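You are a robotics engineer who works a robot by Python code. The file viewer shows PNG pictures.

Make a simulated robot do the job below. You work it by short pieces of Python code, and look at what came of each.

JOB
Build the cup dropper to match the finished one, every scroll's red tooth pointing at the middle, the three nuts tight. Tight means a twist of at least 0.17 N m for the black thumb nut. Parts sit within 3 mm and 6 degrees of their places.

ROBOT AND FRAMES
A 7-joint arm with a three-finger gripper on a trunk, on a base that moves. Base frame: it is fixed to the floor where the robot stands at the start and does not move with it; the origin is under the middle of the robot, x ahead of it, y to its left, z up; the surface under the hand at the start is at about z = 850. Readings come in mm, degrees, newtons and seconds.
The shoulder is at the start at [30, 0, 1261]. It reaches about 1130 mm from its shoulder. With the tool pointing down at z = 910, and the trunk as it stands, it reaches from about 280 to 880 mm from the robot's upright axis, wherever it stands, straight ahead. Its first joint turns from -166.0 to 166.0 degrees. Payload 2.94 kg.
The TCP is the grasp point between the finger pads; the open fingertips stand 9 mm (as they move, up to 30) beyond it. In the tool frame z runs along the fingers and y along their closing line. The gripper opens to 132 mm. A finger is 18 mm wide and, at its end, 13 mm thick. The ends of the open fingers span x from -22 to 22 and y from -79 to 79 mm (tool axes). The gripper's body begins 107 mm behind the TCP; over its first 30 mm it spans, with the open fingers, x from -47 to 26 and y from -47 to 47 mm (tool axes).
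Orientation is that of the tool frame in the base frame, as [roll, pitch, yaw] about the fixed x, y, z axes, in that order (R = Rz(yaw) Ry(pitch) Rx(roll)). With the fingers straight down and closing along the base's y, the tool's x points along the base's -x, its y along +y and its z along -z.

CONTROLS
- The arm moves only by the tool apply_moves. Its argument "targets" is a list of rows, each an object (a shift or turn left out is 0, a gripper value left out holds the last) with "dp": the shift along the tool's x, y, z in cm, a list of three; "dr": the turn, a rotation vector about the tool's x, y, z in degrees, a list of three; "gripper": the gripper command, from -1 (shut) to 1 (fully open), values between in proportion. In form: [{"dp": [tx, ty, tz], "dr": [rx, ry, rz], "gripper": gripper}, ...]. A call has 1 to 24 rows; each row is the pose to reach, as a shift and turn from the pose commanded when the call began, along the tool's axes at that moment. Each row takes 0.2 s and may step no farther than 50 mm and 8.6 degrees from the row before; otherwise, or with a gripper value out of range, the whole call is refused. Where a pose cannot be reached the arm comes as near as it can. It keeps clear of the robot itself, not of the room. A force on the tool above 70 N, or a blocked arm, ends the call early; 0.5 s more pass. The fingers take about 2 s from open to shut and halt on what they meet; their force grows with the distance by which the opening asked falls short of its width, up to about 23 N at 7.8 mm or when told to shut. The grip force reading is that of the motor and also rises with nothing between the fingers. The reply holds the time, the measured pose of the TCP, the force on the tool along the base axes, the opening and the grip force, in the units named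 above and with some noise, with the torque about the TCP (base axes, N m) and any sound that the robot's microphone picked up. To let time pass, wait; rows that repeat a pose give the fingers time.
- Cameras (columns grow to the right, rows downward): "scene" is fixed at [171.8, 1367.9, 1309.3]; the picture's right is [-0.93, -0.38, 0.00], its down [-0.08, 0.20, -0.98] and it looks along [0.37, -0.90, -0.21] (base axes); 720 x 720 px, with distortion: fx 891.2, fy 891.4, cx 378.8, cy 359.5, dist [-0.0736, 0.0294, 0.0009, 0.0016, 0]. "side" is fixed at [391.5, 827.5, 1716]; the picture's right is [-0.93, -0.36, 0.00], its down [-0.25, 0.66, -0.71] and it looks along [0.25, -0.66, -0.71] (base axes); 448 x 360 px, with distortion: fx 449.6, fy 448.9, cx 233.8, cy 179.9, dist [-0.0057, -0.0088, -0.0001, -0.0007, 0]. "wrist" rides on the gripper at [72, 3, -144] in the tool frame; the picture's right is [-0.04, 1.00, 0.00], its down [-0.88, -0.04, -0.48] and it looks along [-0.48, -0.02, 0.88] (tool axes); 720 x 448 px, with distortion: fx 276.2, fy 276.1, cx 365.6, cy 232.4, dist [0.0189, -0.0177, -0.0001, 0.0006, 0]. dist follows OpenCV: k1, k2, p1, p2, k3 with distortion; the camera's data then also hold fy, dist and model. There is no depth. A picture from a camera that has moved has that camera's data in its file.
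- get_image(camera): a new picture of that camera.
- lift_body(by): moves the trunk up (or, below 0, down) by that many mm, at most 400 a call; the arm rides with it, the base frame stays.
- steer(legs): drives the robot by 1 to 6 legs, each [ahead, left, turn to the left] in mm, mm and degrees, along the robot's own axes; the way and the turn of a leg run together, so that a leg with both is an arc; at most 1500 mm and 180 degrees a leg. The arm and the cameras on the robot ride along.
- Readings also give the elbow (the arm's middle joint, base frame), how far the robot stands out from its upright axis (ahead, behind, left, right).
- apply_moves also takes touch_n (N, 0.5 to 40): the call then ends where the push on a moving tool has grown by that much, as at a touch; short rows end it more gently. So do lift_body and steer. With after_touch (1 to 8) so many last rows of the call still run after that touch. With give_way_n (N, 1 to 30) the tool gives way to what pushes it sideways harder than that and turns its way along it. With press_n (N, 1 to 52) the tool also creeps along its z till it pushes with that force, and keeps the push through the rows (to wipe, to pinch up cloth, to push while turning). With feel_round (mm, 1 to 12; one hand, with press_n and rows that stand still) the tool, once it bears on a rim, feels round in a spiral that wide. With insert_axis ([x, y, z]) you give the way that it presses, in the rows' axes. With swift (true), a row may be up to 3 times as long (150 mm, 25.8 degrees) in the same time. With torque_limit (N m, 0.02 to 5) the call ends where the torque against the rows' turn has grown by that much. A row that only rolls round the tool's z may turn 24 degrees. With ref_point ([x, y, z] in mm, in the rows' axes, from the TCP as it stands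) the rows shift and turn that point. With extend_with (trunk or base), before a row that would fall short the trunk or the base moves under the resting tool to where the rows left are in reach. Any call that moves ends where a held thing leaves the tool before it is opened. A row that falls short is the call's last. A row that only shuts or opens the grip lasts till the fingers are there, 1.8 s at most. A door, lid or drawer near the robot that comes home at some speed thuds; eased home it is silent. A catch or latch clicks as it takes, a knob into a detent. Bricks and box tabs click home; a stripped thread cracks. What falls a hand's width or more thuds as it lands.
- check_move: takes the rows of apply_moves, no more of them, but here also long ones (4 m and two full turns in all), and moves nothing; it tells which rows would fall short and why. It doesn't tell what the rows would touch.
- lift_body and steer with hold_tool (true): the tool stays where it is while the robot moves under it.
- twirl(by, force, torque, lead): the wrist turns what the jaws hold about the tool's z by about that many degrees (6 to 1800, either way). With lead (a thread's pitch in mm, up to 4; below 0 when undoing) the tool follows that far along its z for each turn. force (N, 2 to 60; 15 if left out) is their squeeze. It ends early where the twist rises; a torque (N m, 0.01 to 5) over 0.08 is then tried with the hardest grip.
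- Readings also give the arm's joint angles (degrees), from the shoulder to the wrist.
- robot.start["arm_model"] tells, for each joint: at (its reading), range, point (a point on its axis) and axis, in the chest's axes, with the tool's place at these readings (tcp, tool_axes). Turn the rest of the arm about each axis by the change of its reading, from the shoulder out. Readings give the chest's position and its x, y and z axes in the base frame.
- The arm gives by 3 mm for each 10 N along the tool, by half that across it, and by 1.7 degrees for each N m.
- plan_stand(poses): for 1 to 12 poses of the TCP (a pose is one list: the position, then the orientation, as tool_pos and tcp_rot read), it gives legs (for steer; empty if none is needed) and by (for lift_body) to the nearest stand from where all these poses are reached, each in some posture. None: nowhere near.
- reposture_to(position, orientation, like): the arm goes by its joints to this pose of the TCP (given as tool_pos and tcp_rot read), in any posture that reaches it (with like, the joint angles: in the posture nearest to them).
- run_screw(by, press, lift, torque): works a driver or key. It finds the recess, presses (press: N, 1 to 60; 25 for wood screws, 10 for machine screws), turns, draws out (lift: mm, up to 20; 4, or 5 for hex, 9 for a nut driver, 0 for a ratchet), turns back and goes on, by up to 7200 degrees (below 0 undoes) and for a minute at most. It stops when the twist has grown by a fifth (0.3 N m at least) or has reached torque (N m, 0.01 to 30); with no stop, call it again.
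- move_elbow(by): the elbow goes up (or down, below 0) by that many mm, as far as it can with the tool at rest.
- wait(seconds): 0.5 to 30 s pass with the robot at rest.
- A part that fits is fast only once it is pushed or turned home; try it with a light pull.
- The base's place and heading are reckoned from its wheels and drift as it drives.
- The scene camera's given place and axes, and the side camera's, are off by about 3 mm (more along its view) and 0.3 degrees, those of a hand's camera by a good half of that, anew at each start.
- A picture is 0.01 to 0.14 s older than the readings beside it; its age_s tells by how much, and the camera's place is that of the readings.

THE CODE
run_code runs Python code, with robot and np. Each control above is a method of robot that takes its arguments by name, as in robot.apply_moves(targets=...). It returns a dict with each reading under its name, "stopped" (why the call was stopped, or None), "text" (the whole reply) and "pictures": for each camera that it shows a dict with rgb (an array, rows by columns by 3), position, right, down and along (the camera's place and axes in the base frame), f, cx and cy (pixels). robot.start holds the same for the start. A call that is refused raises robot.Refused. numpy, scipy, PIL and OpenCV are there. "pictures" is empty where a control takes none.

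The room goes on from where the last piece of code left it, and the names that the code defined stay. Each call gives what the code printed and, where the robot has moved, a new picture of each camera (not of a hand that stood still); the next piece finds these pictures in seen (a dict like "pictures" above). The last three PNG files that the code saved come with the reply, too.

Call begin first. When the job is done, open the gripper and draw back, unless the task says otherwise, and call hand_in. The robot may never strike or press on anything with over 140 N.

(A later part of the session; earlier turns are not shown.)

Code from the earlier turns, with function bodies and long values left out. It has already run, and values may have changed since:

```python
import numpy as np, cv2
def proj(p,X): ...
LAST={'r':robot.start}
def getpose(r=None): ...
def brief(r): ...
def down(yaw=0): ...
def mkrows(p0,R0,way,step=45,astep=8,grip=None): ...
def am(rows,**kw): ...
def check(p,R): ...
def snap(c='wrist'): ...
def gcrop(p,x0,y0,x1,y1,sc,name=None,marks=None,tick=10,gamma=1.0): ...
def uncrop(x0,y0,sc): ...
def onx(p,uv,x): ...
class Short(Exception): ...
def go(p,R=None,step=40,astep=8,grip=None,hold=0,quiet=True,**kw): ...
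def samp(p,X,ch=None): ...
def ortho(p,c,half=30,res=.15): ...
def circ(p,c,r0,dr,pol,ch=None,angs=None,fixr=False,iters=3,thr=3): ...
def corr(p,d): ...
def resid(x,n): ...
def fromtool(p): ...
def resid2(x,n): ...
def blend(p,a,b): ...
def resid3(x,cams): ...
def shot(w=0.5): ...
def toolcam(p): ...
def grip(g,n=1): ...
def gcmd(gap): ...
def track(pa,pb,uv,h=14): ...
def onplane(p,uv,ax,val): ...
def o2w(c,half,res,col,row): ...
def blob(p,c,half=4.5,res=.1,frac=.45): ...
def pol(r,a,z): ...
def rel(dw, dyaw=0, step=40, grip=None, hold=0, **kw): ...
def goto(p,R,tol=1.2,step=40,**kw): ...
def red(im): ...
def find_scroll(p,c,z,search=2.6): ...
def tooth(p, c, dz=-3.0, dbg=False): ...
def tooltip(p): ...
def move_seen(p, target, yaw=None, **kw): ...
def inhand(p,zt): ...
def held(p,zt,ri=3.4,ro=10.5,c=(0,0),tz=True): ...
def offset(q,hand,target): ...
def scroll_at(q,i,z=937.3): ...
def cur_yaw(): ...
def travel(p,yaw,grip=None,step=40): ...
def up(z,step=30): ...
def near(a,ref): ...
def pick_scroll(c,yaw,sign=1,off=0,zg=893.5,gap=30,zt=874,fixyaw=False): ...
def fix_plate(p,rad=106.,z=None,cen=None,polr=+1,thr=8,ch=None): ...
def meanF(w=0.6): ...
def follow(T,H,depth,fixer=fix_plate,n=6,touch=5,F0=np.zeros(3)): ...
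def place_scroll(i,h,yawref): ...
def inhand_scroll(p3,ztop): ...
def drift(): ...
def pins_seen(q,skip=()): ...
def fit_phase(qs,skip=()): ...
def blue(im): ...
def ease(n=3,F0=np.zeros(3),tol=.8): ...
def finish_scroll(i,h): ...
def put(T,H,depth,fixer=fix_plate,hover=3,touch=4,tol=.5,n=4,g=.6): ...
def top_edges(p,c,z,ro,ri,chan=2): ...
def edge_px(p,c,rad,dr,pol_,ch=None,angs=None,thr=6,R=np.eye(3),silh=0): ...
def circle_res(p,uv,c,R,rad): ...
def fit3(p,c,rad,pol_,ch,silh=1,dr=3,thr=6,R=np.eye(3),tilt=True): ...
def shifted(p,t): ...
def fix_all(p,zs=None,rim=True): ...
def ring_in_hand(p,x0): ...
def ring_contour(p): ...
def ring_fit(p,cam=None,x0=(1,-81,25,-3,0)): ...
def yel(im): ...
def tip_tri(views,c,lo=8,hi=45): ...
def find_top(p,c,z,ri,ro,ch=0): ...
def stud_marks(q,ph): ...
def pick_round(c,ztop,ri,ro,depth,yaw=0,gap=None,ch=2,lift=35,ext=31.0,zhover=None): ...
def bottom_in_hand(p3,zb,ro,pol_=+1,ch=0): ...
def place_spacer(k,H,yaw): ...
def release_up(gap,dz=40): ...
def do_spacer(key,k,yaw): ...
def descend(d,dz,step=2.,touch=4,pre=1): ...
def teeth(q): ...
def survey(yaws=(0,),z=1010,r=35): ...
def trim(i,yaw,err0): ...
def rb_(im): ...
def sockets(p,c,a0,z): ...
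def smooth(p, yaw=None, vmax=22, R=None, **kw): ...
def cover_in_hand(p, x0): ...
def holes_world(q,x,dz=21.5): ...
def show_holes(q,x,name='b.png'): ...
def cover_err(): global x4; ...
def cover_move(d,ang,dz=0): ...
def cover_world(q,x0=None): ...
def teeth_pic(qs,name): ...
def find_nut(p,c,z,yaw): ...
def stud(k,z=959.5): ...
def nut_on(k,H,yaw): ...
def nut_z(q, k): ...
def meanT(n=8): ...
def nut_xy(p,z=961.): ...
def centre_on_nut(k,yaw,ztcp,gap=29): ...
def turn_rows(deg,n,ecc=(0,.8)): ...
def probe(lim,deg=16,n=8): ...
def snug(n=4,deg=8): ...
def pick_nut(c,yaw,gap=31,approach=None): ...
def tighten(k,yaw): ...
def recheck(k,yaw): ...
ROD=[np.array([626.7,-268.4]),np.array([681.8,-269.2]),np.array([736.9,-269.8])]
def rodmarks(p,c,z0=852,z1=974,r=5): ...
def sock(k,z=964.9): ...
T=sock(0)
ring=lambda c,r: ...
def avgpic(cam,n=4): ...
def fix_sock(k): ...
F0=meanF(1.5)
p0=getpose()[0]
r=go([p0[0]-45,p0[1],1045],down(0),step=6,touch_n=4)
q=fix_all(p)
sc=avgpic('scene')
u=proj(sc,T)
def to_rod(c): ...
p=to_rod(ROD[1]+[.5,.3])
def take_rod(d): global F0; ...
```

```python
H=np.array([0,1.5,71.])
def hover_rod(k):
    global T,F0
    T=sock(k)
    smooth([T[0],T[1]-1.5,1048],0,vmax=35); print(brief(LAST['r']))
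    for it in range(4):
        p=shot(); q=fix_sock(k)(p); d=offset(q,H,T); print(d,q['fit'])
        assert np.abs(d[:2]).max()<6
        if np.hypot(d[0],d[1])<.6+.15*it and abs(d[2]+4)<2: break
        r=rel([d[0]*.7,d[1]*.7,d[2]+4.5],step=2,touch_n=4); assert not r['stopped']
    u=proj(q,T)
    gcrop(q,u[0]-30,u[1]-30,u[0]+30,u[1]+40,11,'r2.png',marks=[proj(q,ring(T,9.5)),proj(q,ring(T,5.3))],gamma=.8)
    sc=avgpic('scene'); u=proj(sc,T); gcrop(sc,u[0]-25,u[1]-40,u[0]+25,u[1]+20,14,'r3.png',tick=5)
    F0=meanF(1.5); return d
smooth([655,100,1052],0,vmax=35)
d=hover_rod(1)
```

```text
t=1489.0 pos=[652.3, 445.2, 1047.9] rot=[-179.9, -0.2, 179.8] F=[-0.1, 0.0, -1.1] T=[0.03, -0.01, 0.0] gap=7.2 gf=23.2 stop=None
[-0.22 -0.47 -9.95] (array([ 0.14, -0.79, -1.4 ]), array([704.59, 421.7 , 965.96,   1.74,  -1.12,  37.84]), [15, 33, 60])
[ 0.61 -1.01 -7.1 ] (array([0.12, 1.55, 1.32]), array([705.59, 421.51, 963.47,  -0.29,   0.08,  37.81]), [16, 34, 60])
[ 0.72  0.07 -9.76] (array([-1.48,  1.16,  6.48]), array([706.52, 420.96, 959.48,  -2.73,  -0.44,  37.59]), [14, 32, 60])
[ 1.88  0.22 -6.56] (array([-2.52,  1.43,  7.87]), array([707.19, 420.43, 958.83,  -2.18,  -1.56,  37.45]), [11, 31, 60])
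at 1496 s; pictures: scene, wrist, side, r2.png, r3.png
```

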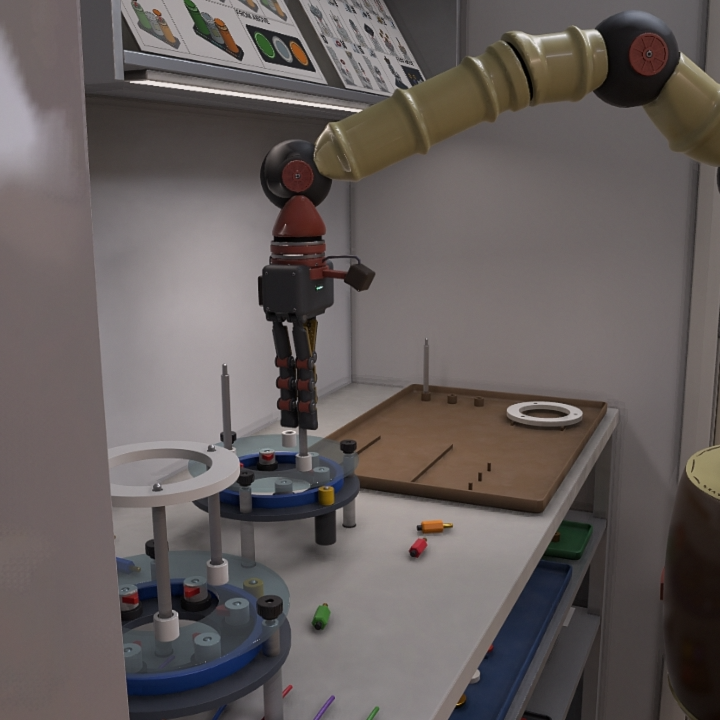

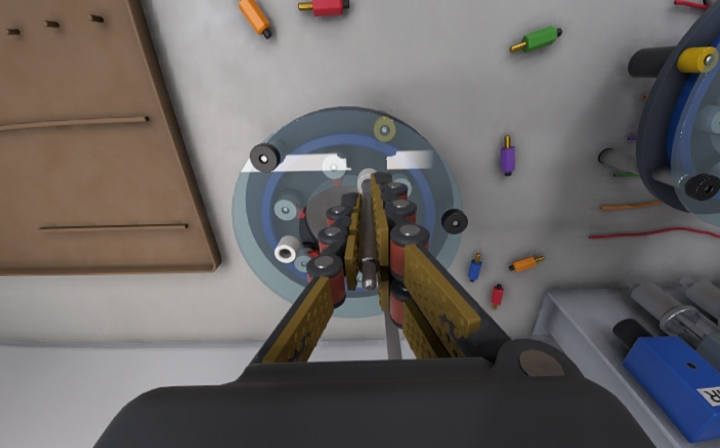

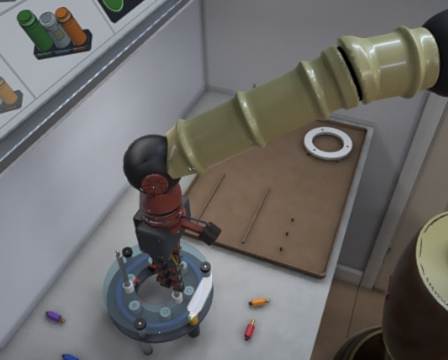

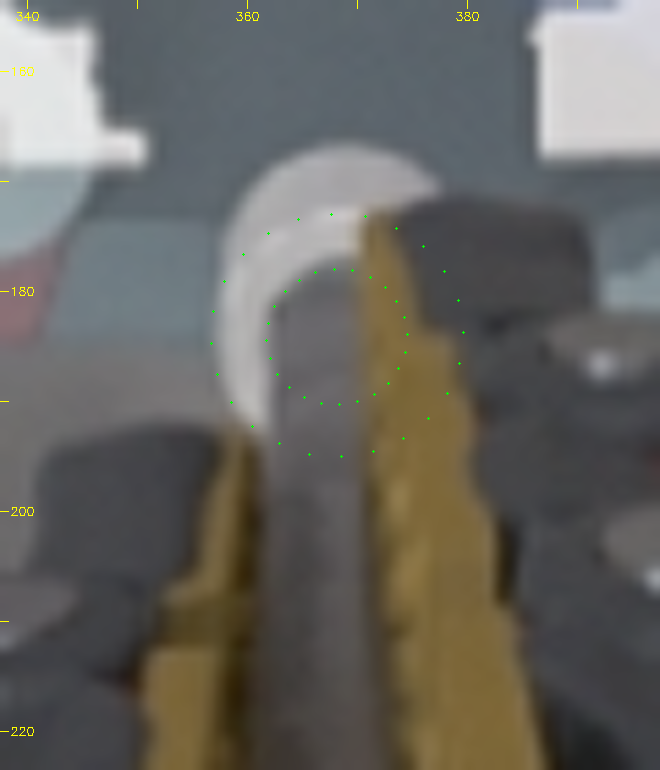

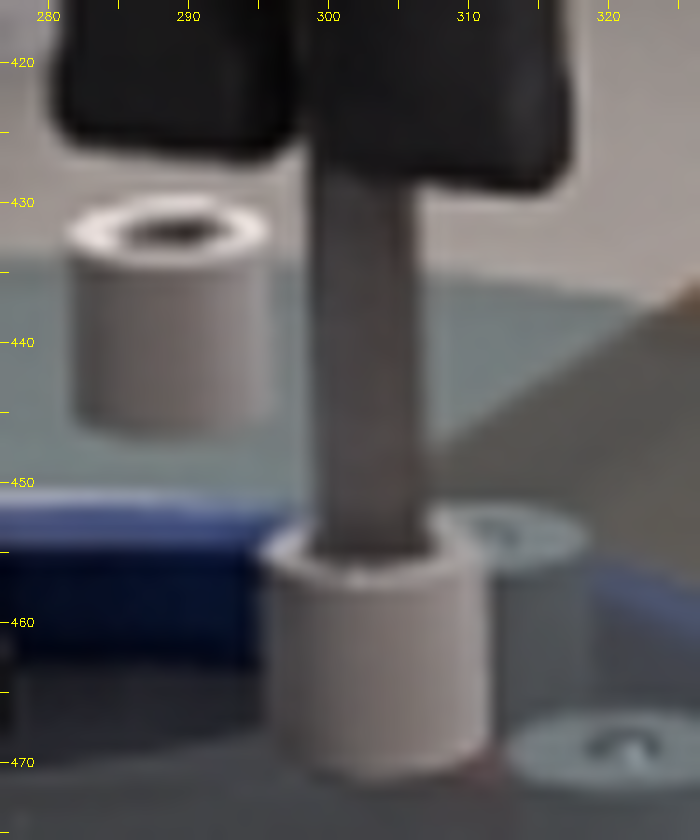

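```python
print(brief(LAST['r']),F0)
p=shot(); q=fix_all(p); Tn=sock(1)+[.35,-.9,0]; print(offset(q,H,Tn),q['fit'],offset(p,H,Tn))
zt=getpose()[0][2]
r=descend([0,0],max(3,zt-1027),step=.8,touch=4,pre=0); print(brief(r))
p=shot(); q=fix_all(p); print(offset(q,H,Tn),q['fit'],meanF(1.0))
sc=avgpic('scene'); u=proj(sc,T); gcrop(sc,u[0]-25,u[1]-40,u[0]+25,u[1]+20,14,'r3.png',tick=5)
```

```text
t=1496.0 pos=[653.7, 441.7, 1031.4] rot=[179.9, -0.4, 179.8] F=[-2.1, 1.0, -0.5] T=[0.1, 0.15, -0.04] gap=6.7 gf=22.5 stop=None [-2.1  1.  -0.5]
[-0.89  0.43  4.31] (array([ 0.05, -0.32, -0.06]), np.float64(0.26), 172, 270) [-0.84  0.11  4.25]
t=1498.1 pos=[653.8, 442.8, 1027.7] rot=[-179.9, -0.5, 179.8] F=[-4.3, 0.5, 1.2] T=[0.0, 0.32, 0.02] gap=6.7 gf=23.2 stop=None
[-1.29 -0.07  8.25] (array([ 0.15, -1.02, -0.63]), np.float64(0.45), 191, 271) [-3.1  0.   0.3]
at 1500 s; pictures: scene, wrist, side, r3.png
```

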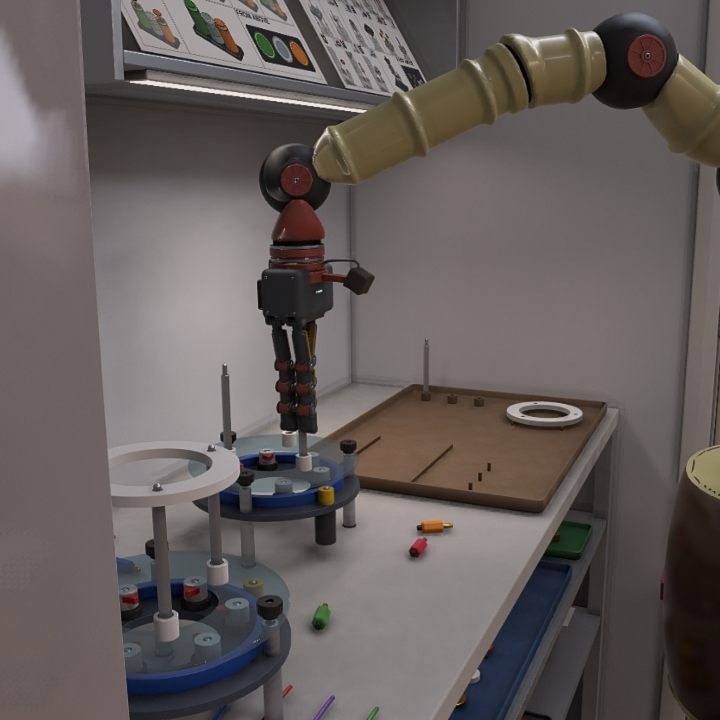

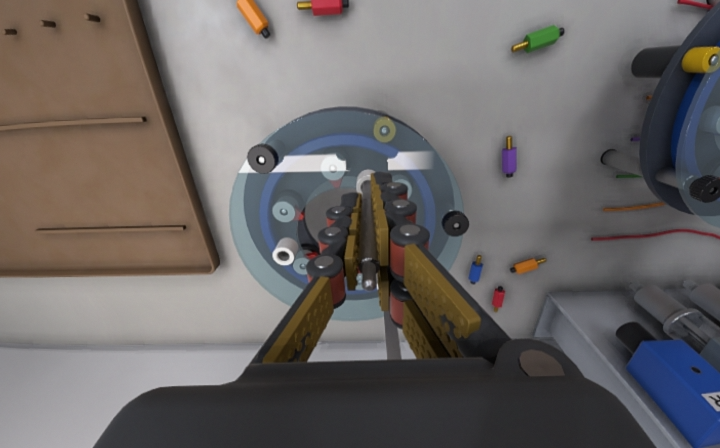

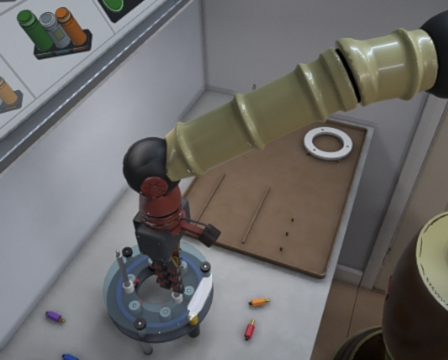

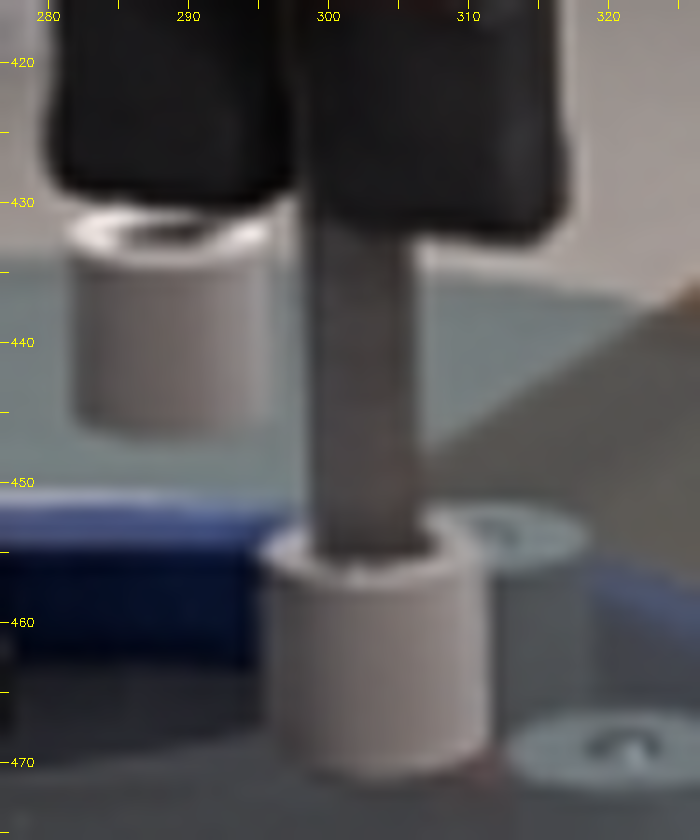

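```python
rel([-1.2,0,0],hold=1); print(meanF(1.0))
r=descend([0,0],11,step=.7,touch=4,pre=0); print(brief(r))
p=shot(); q=fix_all(p); print(offset(q,H,Tn),q['fit'],meanF(1.0),brief(LAST['r']))
```

```text
[ 1.  -0.9 -0.7]
t=1504.6 pos=[651.8, 442.4, 1018.2] rot=[-179.8, -0.1, 179.6] F=[1.0, 0.5, -1.3] T=[-0.06, -0.04, 0.01] gap=6.7 gf=23.3 stop=stopped in row 15: the force on the tool changed by as much as was asked; the commanded pose now lies on the row's line, as far along as the tool got
[-0.4  -0.29 17.8 ] (array([ 0.3 , -0.11, -0.  ]), np.float64(0.23), 174, 283) [-0.3  0.1 -3. ] t=1506.1 pos=[651.8, 442.3, 1018.2] rot=[-179.9, 0.0, 179.7] F=[-0.3, 0.1, -3.0] T=[-0.08, -0.08, 0.01] gap=6.7 gf=23.1 stop=None
at 1506 s; pictures: scene, wrist, side
```

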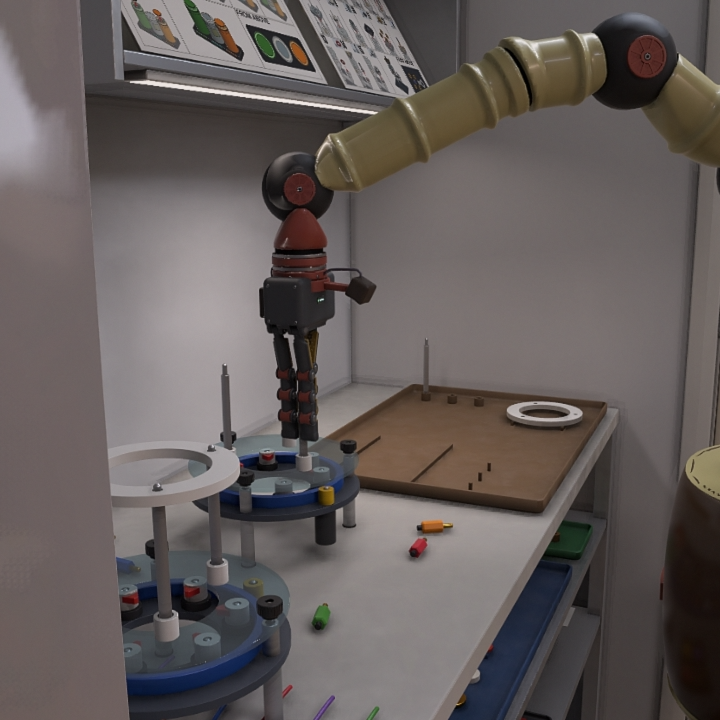

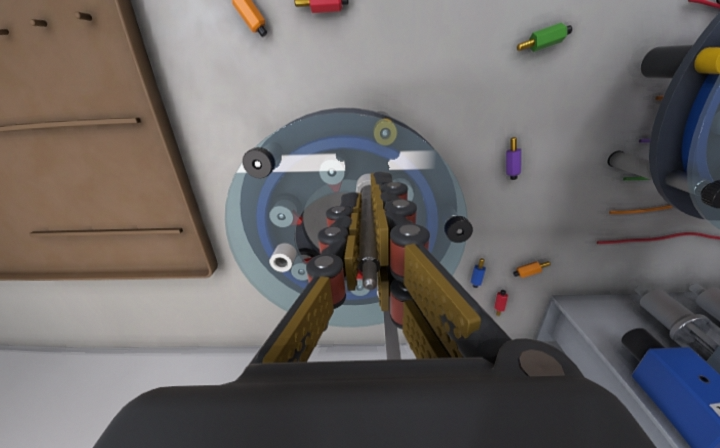

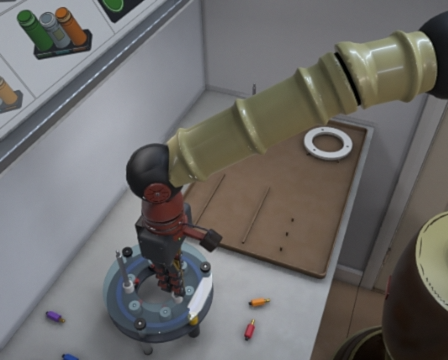

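```python
r=rel([0,0,-2.5],step=.4,hold=2); print(brief(r)); print(meanF(1.0), getpose()[0])
r=rel([0,0,1.5],step=.5,hold=1); print(meanF(1.0), getpose()[0])
def leave_rod(dx=-50):
    grip(gcmd(14),2); grip(gcmd(34),3)
    p0=getpose()[0]
    r=go([p0[0],p0[1],1045],down(0),step=8,touch_n=4); print(brief(r))
    r=go([p0[0]+dx,p0[1],1045],down(0),step=6,touch_n=4); print(brief(r))
    sc=avgpic('scene'); gcrop(sc,190,330,370,500,5,'r3.png',marks=[proj(sc,sock(k,1074.5))+[1,-1.3] for k in range(3)])
leave_rod()
```

```text
t=1508.0 pos=[651.9, 442.4, 1018.1] rot=[-179.9, -0.1, 179.8] F=[-2.4, 0.8, 2.0] T=[-0.1, -0.03, 0.0] gap=6.7 gf=23.0 stop=None
[-3.2  1.   2.5] [ 651.9  442.4 1018.1]
[-3.3  0.9  0.9] [ 651.9  442.4 1018.1]
t=1514.7 pos=[651.7, 443.0, 1044.9] rot=[-180.0, 0.0, -180.0] F=[0.1, 0.1, 0.4] T=[0.01, 0.0, 0.03] gap=33.8 gf=0.1 stop=None
t=1517.0 pos=[605.0, 441.4, 1046.2] rot=[179.9, 0.1, -180.0] F=[-0.5, 1.0, 0.9] T=[0.01, -0.01, -0.01] gap=33.8 gf=0.1 stop=None
at 1517 s; pictures: scene, wrist, side, r3.png
```

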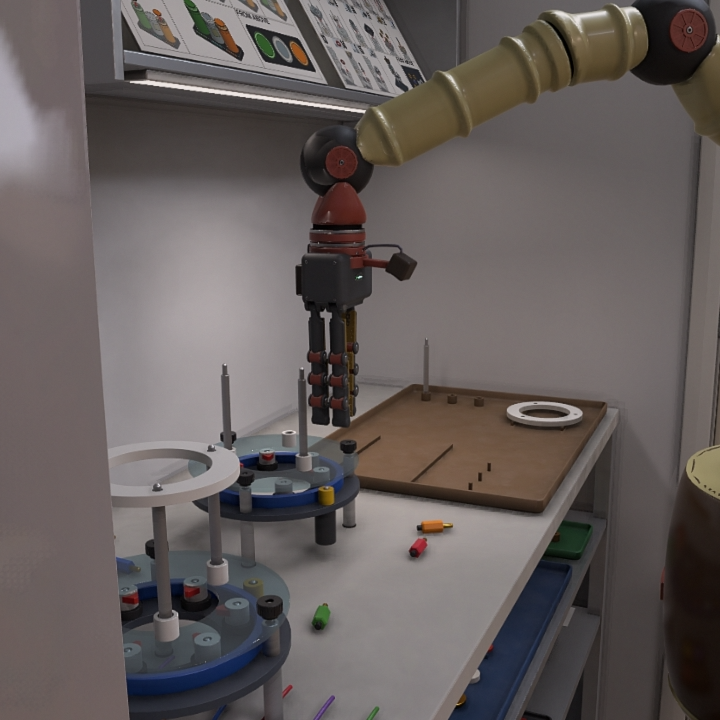

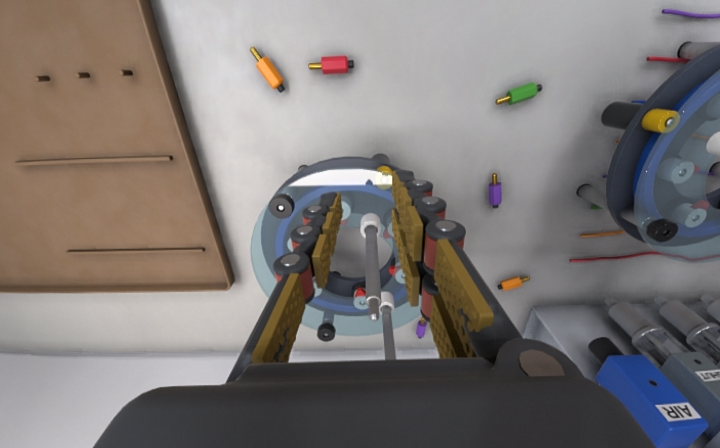

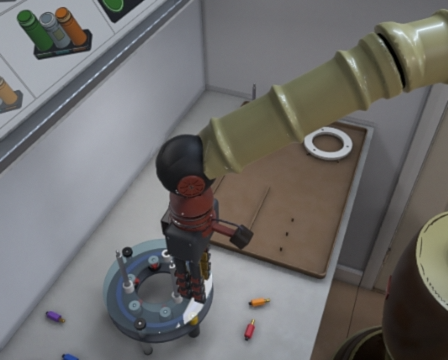

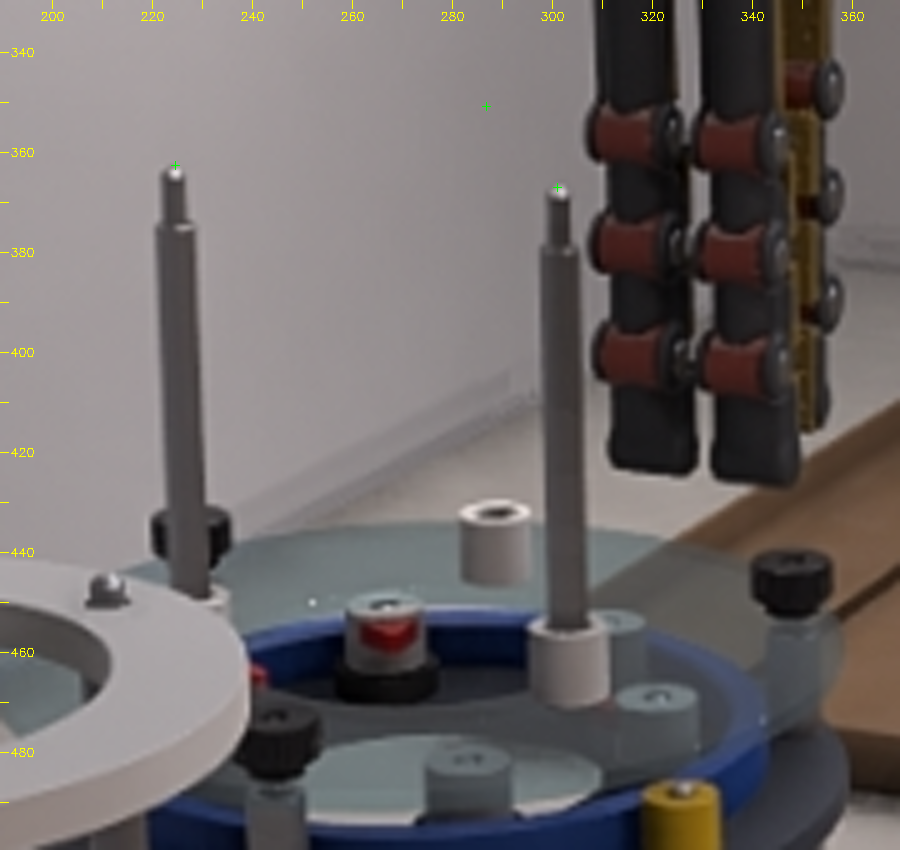

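```python
sc=snap('scene'); print([proj(sc,sock(k,1074.5))+[1,-1.3] for k in range(3)])
smooth([600,280,1045],0,vmax=35)
p=to_rod(ROD[2]+[.3,-.3])
```

```text
[array([224.66, 362.61]), array([300.96, 367.03]), array([286.82, 350.85])]
t=1529.1 pos=[737.5, -269.7, 920.0] rot=[-179.7, 0.0, -180.0] F=[0.4, -0.9, -0.2] T=[0.0, -0.02, 0.01] gap=30.0 gf=0.1 stop=None
[ 737.5  -269.86  920.07]
at 1530 s; pictures: scene, wrist, side, r2.png
```

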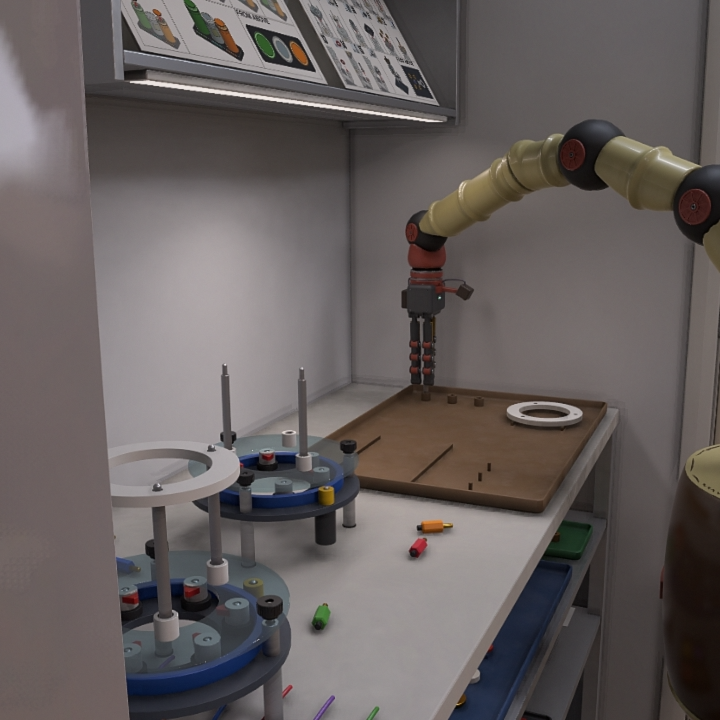

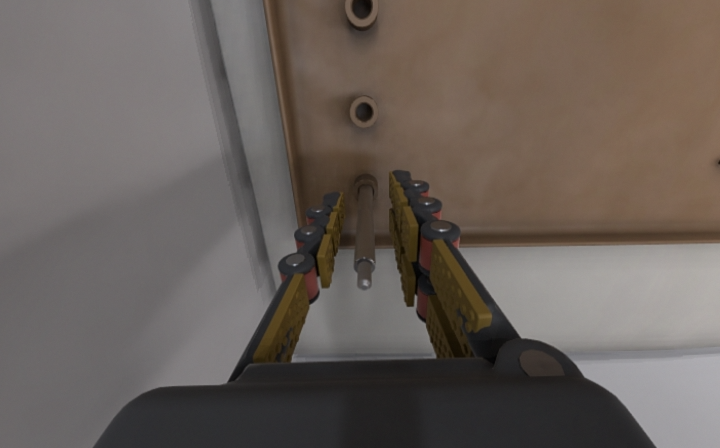

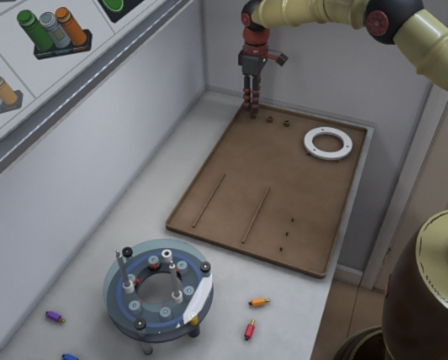

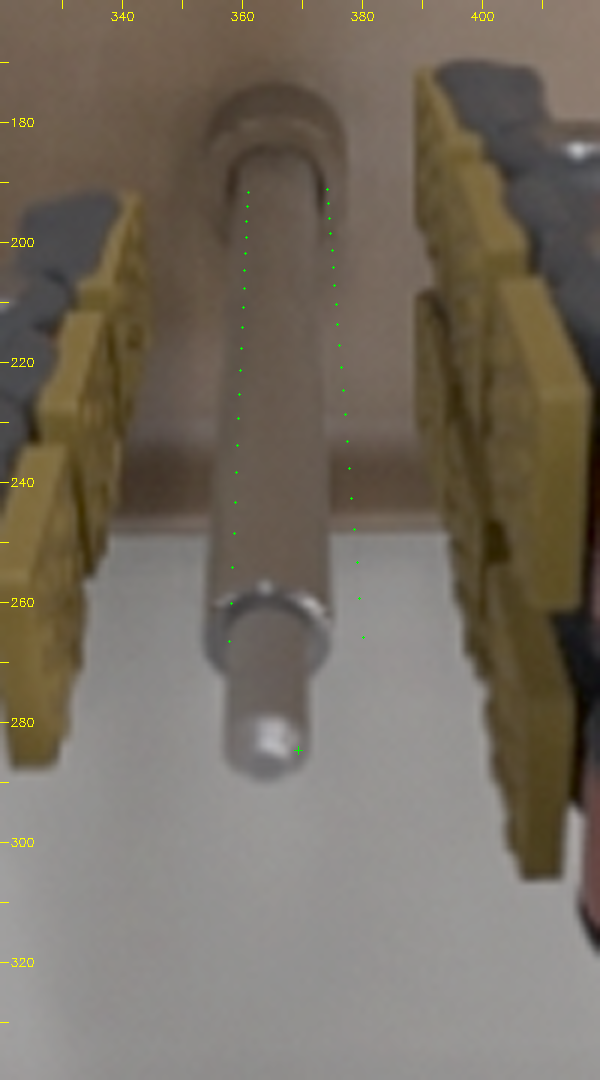

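```python
take_rod([0,-1.5])
gcrop(shot(),320,160,420,340,5,'r1.png',gamma=.7,marks=[np.array([369.3,284.5])])
H=np.array([0,1.5,70.3])
T=sock(2)+[.3,-.9,0]
smooth([700,100,1052],0,vmax=35)
smooth([T[0],T[1]-1.5,1048],0,vmax=35); print(brief(LAST['r']))
for it in range(3):
    p=shot(); q=fix_all(p); d=offset(q,H,T); print(d,q['fit'])
    assert np.abs(d[:2]).max()<6
    if np.hypot(d[0],d[1])<.6+.15*it and abs(d[2]+4)<2: break
    r=rel([d[0]*.7,d[1]*.7,d[2]+4.5],step=2,touch_n=4); assert not r['stopped']
p=shot(); q=fix_all(p); d=offset(q,H,T); print(d,q['fit'])
u=proj(q,T)
gcrop(q,u[0]-30,u[1]-30,u[0]+30,u[1]+40,11,'r2.png',marks=[proj(q,ring(T,9.5)),proj(q,ring(T,5.3))],gamma=.8)
sc=avgpic('scene'); u=proj(sc,T); gcrop(sc,u[0]-25,u[1]-40,u[0]+25,u[1]+20,14,'r3.png',tick=5)
F0=meanF(1.5); print(F0)
```

```text
t=1533.9 pos=[737.1, -271.3, 921.6] rot=[-179.6, -0.1, 179.9] F=[0.5, -1.5, 0.0] T=[-0.06, 0.04, 0.03] gap=7.3 gf=23.3 stop=None
F [ 1.5 -2.5  0.5]
[ 0.7 -0.4  0.3]
t=1539.5 pos=[737.2, -270.8, 946.3] rot=[-179.8, -0.1, 180.0] F=[0.3, -0.5, -0.8] T=[0.01, -0.04, 0.01] gap=7.1 gf=23.0 stop=None
t=1541.3 pos=[739.5, -272.8, 1051.8] rot=[179.9, 0.4, -180.0] F=[0.8, -0.4, -0.2] T=[-0.01, 0.01, -0.01] gap=7.1 gf=22.9 stop=None
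t=1549.4 pos=[712.0, 365.4, 1046.9] rot=[179.9, -0.1, -179.9] F=[0.4, 0.6, -1.2] T=[-0.01, -0.03, 0.01] gap=7.1 gf=22.8 stop=None
[ -0.25  -2.1  -12.  ] (array([ 0.92,  0.56, -0.06]), np.float64(0.01), 237, 348)
[ 0.84 -0.92 -5.47] (array([ 0.61, -0.49, -0.45]), np.float64(0.01), 234, 334)
[-0.09  0.02 -4.37] (array([ 0.54,  0.9 , -0.56]), np.float64(0.08), 234, 330)
[-0.17  0.04 -4.4 ] (array([ 0.62,  0.88, -0.53]), np.float64(0.12), 236, 332)
[ 0.1  0.4 -0.2]
at 1555 s; pictures: scene, wrist, side, r1.png, r2.png, r3.png
```

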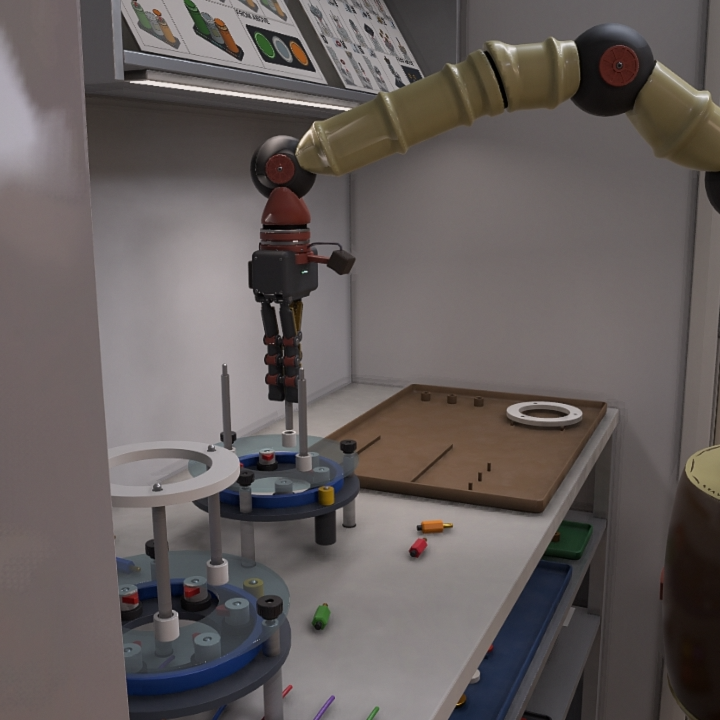

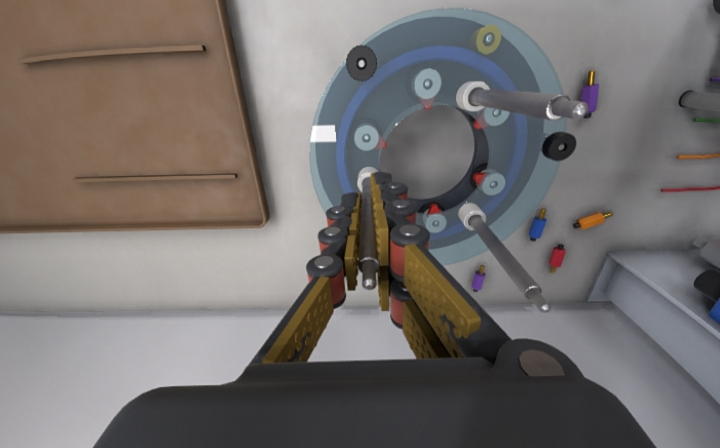

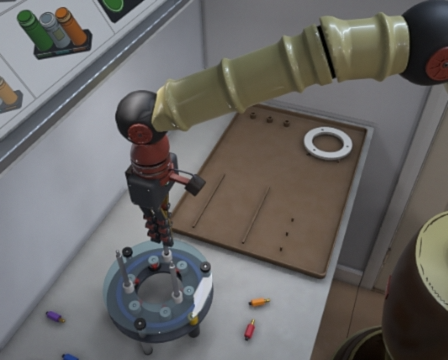

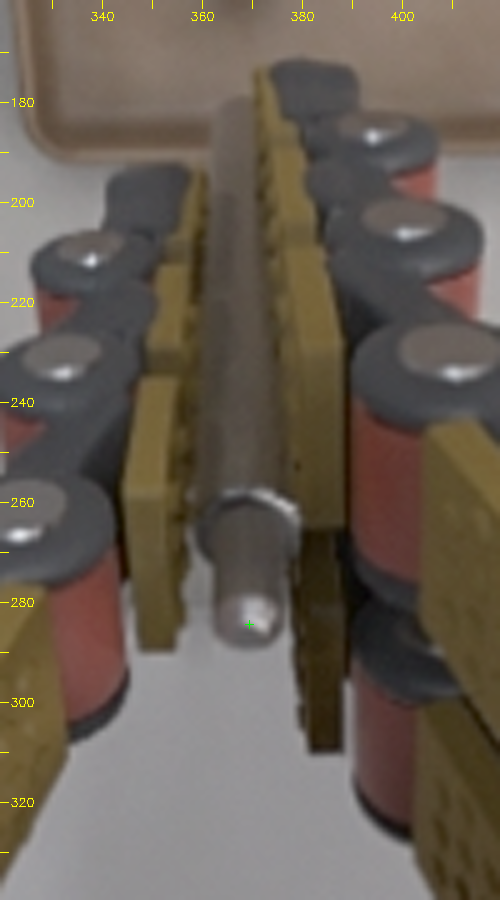

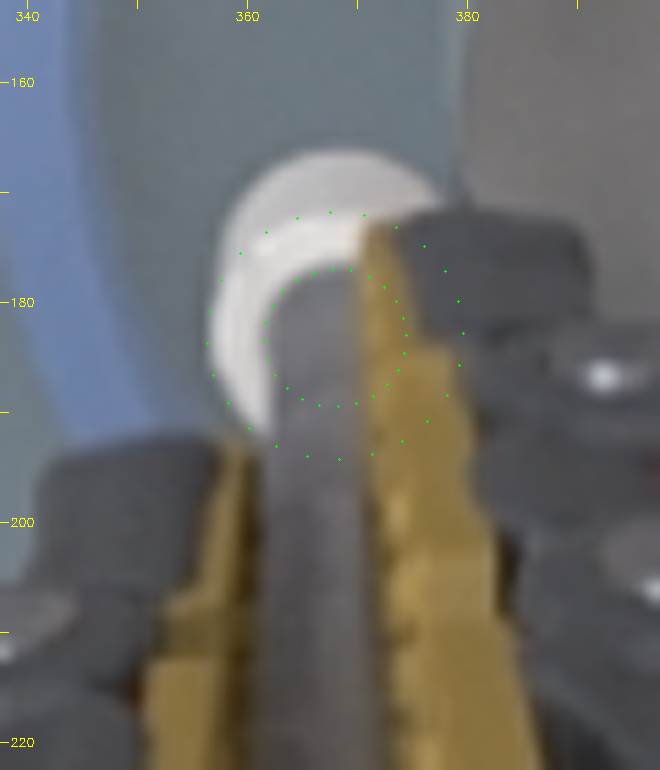

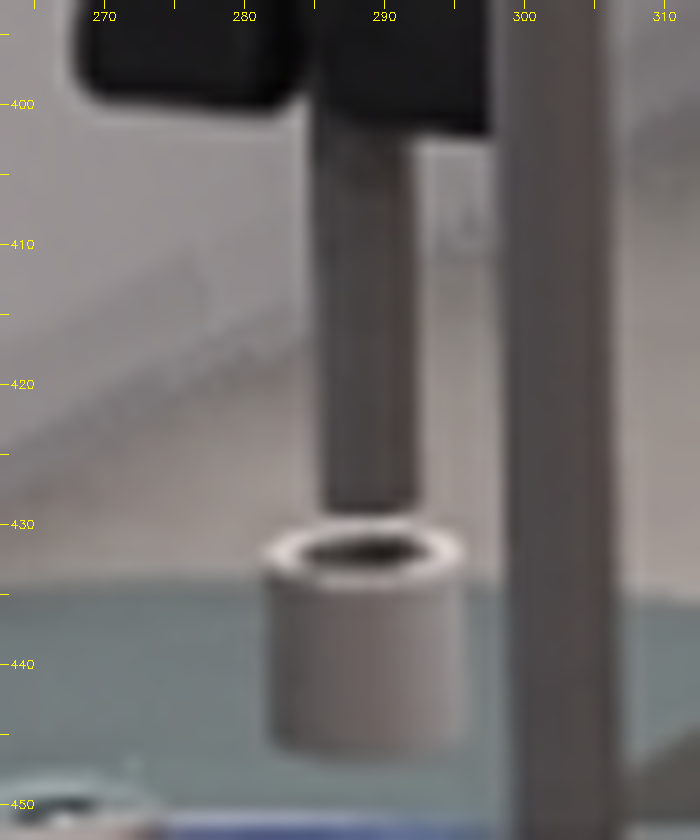

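```python
r=descend([.2,0],12,step=.9,touch=4,pre=0); print(brief(r))
p=shot(); q=fix_all(p); d=offset(q,H,T); F=meanF(1.0); print(d,q['fit'],F)
if d[2]>4:
    cc=np.clip(F[:2]*.25,-.8,.8)
    if np.hypot(*F[:2])>1: rel([cc[0],cc[1],0],hold=1); print(meanF(1.0))
    r=descend([0,0],19.5-d[2],step=.7,touch=4,pre=0); print(brief(r))
    p=shot(); q=fix_all(p); d=offset(q,H,T); F=meanF(1.0); print(d,q['fit'],F,getpose()[0])
```

```text
t=1557.3 pos=[712.2, 364.6, 1034.0] rot=[179.8, 0.0, -179.9] F=[0.2, 0.2, 0.9] T=[0.02, -0.03, 0.0] gap=7.1 gf=23.1 stop=stopped in row 11: the force on the tool changed by as much as was asked; the commanded pose now lies on the row's line, as far along as the tool got
[0.03 0.08 2.09] (array([ 0.61, -0.58, -0.78]), np.float64(-0.01), 232, 339) [ 2.1 -1.8 -1.6]
at 1559 s; pictures: scene, wrist, side
```

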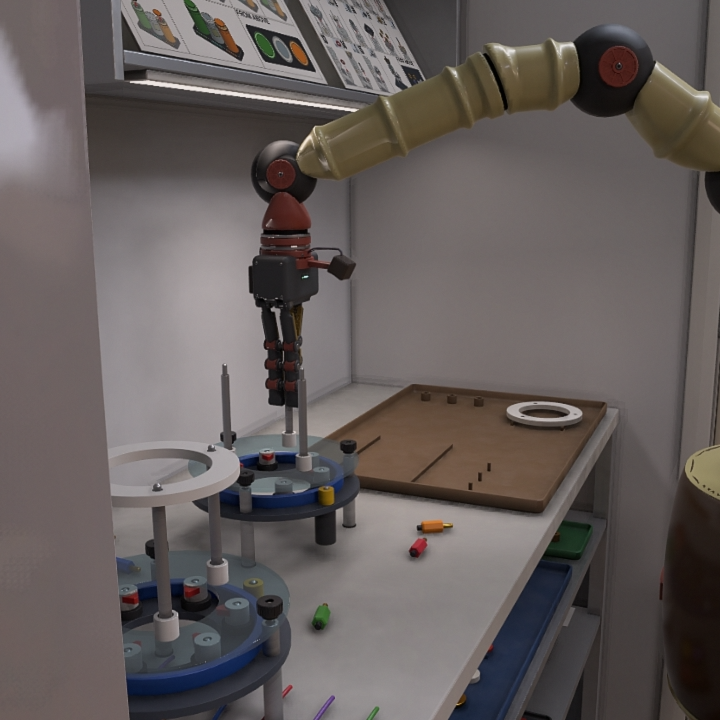

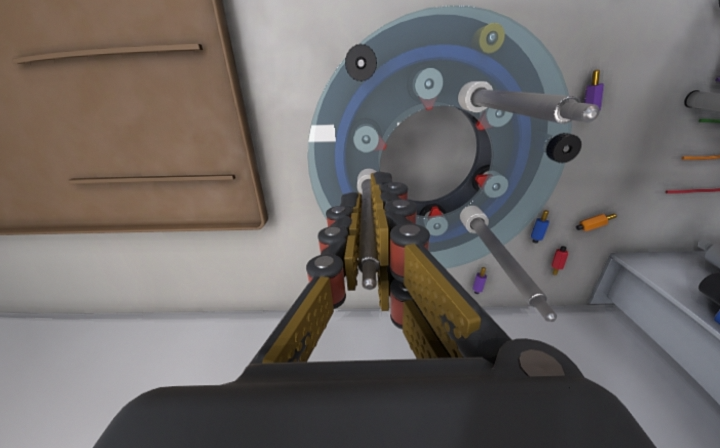

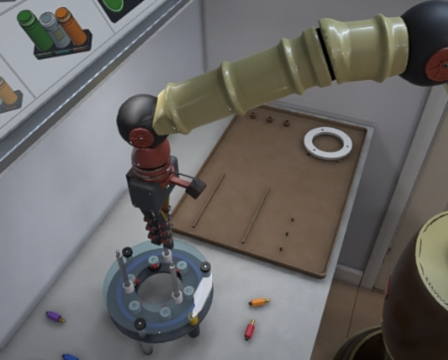

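```python
rel([.6,-.5,0],hold=1); print(meanF(1.0))
r=descend([0,0],7,step=.7,touch=4,pre=0); print(brief(r))
p=shot(); q=fix_all(p); d=offset(q,H,T); F=meanF(1.0); print(d,q['fit'],F)
if d[2]>4:
    cc=np.clip(F[:2]*.25,-.8,.8)
    if np.hypot(*F[:2])>1: rel([cc[0],cc[1],0],hold=1); print(meanF(1.0))
    r=descend([0,0],20-d[2],step=.7,touch=4,pre=0); print(brief(r))
    p=shot(); q=fix_all(p); d=offset(q,H,T); F=meanF(1.0); print(d,q['fit'],F,getpose()[0])
```

```text
[-0.4  0.8  0.3]
t=1562.9 pos=[712.3, 362.3, 1026.5] rot=[179.5, 0.1, 180.0] F=[0.2, 2.8, 0.9] T=[0.11, 0.01, 0.03] gap=7.1 gf=23.4 stop=None
[-0.57 -0.04  8.87] (array([ 0.46,  0.48, -0.09]), np.float64(0.08), 239, 343) [ 0.3  2.4 -0.7]
[ 0.4  2.4 -0.8]
t=1570.1 pos=[711.6, 364.4, 1017.6] rot=[180.0, 0.0, 180.0] F=[-3.2, 3.4, 0.4] T=[-0.07, -0.03, -0.03] gap=7.1 gf=23.3 stop=stopped in row 17: the force on the tool changed by as much as was asked; the commanded pose now lies on the row's line, as far along as the tool got
[-0.37 -0.67 17.  ] (array([ 1.07, -0.01,  0.39]), np.float64(0.02), 229, 336) [-3.   3.4  0.5] [ 711.6  364.4 1017.6]
at 1572 s; pictures: scene, wrist, side
```

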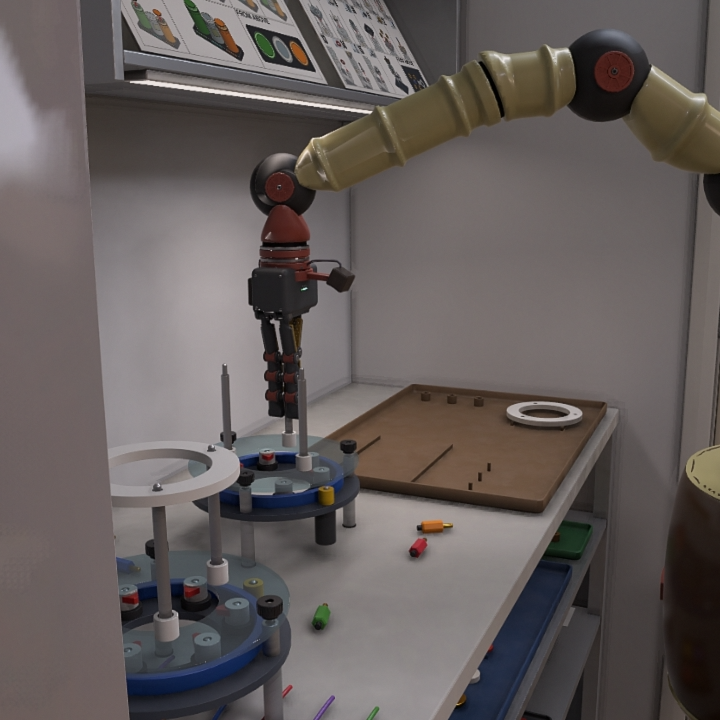

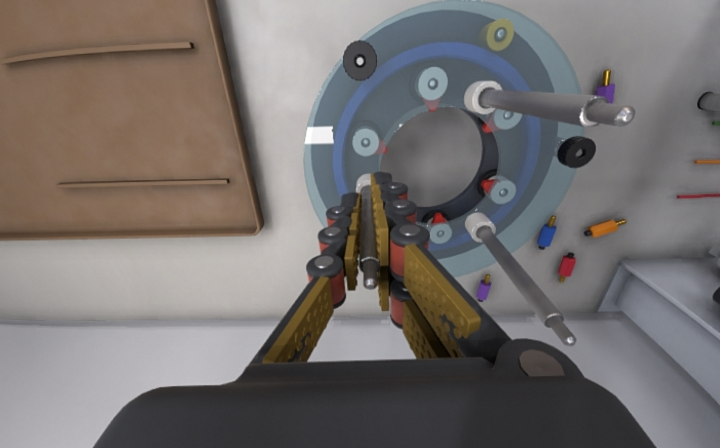

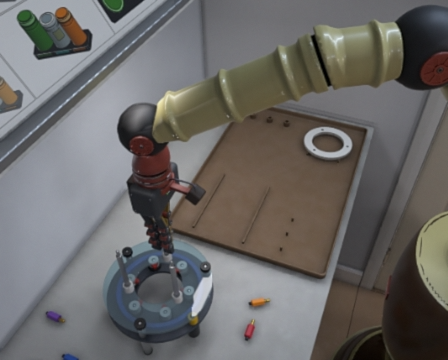

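```python
rel([-.5,.6,0],hold=1); print(meanF(1.0))
r=rel([0,0,-2.0],step=.4,hold=2); print(meanF(1.0), getpose()[0])
leave_rod()
sc=avgpic('scene'); gcrop(sc,205,335,325,475,7,'r3.png')
```

```text
[ 1.3  2.9 -0.1]
[-1.   2.7  4.4] [ 711.5  364.3 1017.6]
t=1580.3 pos=[712.5, 364.0, 1042.1] rot=[-179.9, 0.0, 180.0] F=[-0.7, 0.3, -0.4] T=[0.02, -0.01, 0.02] gap=34.0 gf=0.1 stop=None
t=1582.9 pos=[660.6, 363.8, 1044.6] rot=[-179.9, 0.0, 180.0] F=[-0.3, -0.1, 0.0] T=[0.02, -0.02, -0.02] gap=34.0 gf=0.0 stop=None
at 1583 s; pictures: scene, wrist, side, r3.png
```

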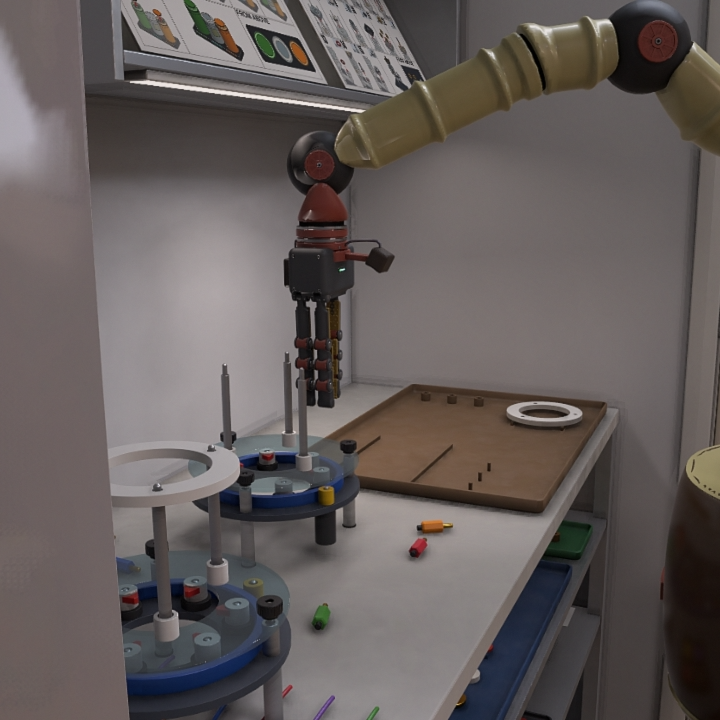

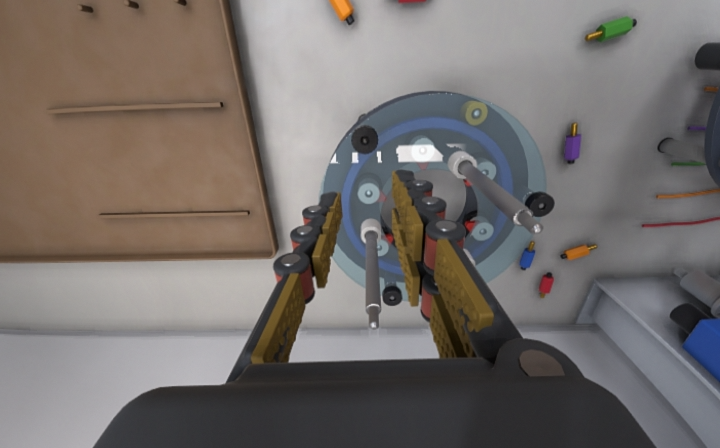

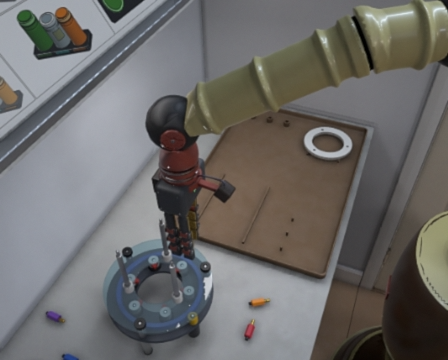

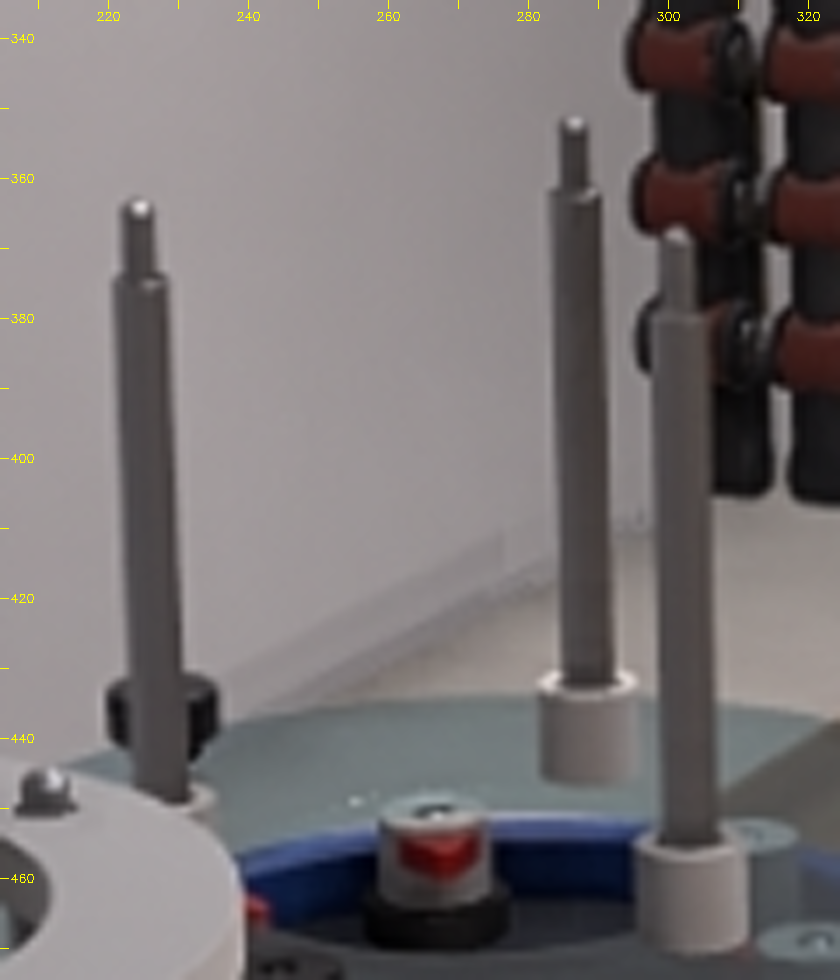

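```python
smooth([620,280,1045],0,vmax=35)
travel([540,-190,1000],0,grip=gcmd(50))
sc=avgpic('scene'); sd=avgpic('side')
def line(x,z): return np.array([[x,y,z] for y in np.linspace(-300,600,37)])
gcrop(sc,90,20,470,150,3.5,'r1.png',marks=[proj(sc,line(715,1391))],gamma=.7,tick=20)
gcrop(sd,0,0,220,180,5,'r2.png',marks=[proj(sd,line(715,1391))],gamma=.8)
pa=shot(); gcrop(pa,200,20,460,260,4,'r3.png',tick=20)
```

```text
at 1588 s; pictures: scene, wrist, side, r1.png, r2.png, r3.png
```

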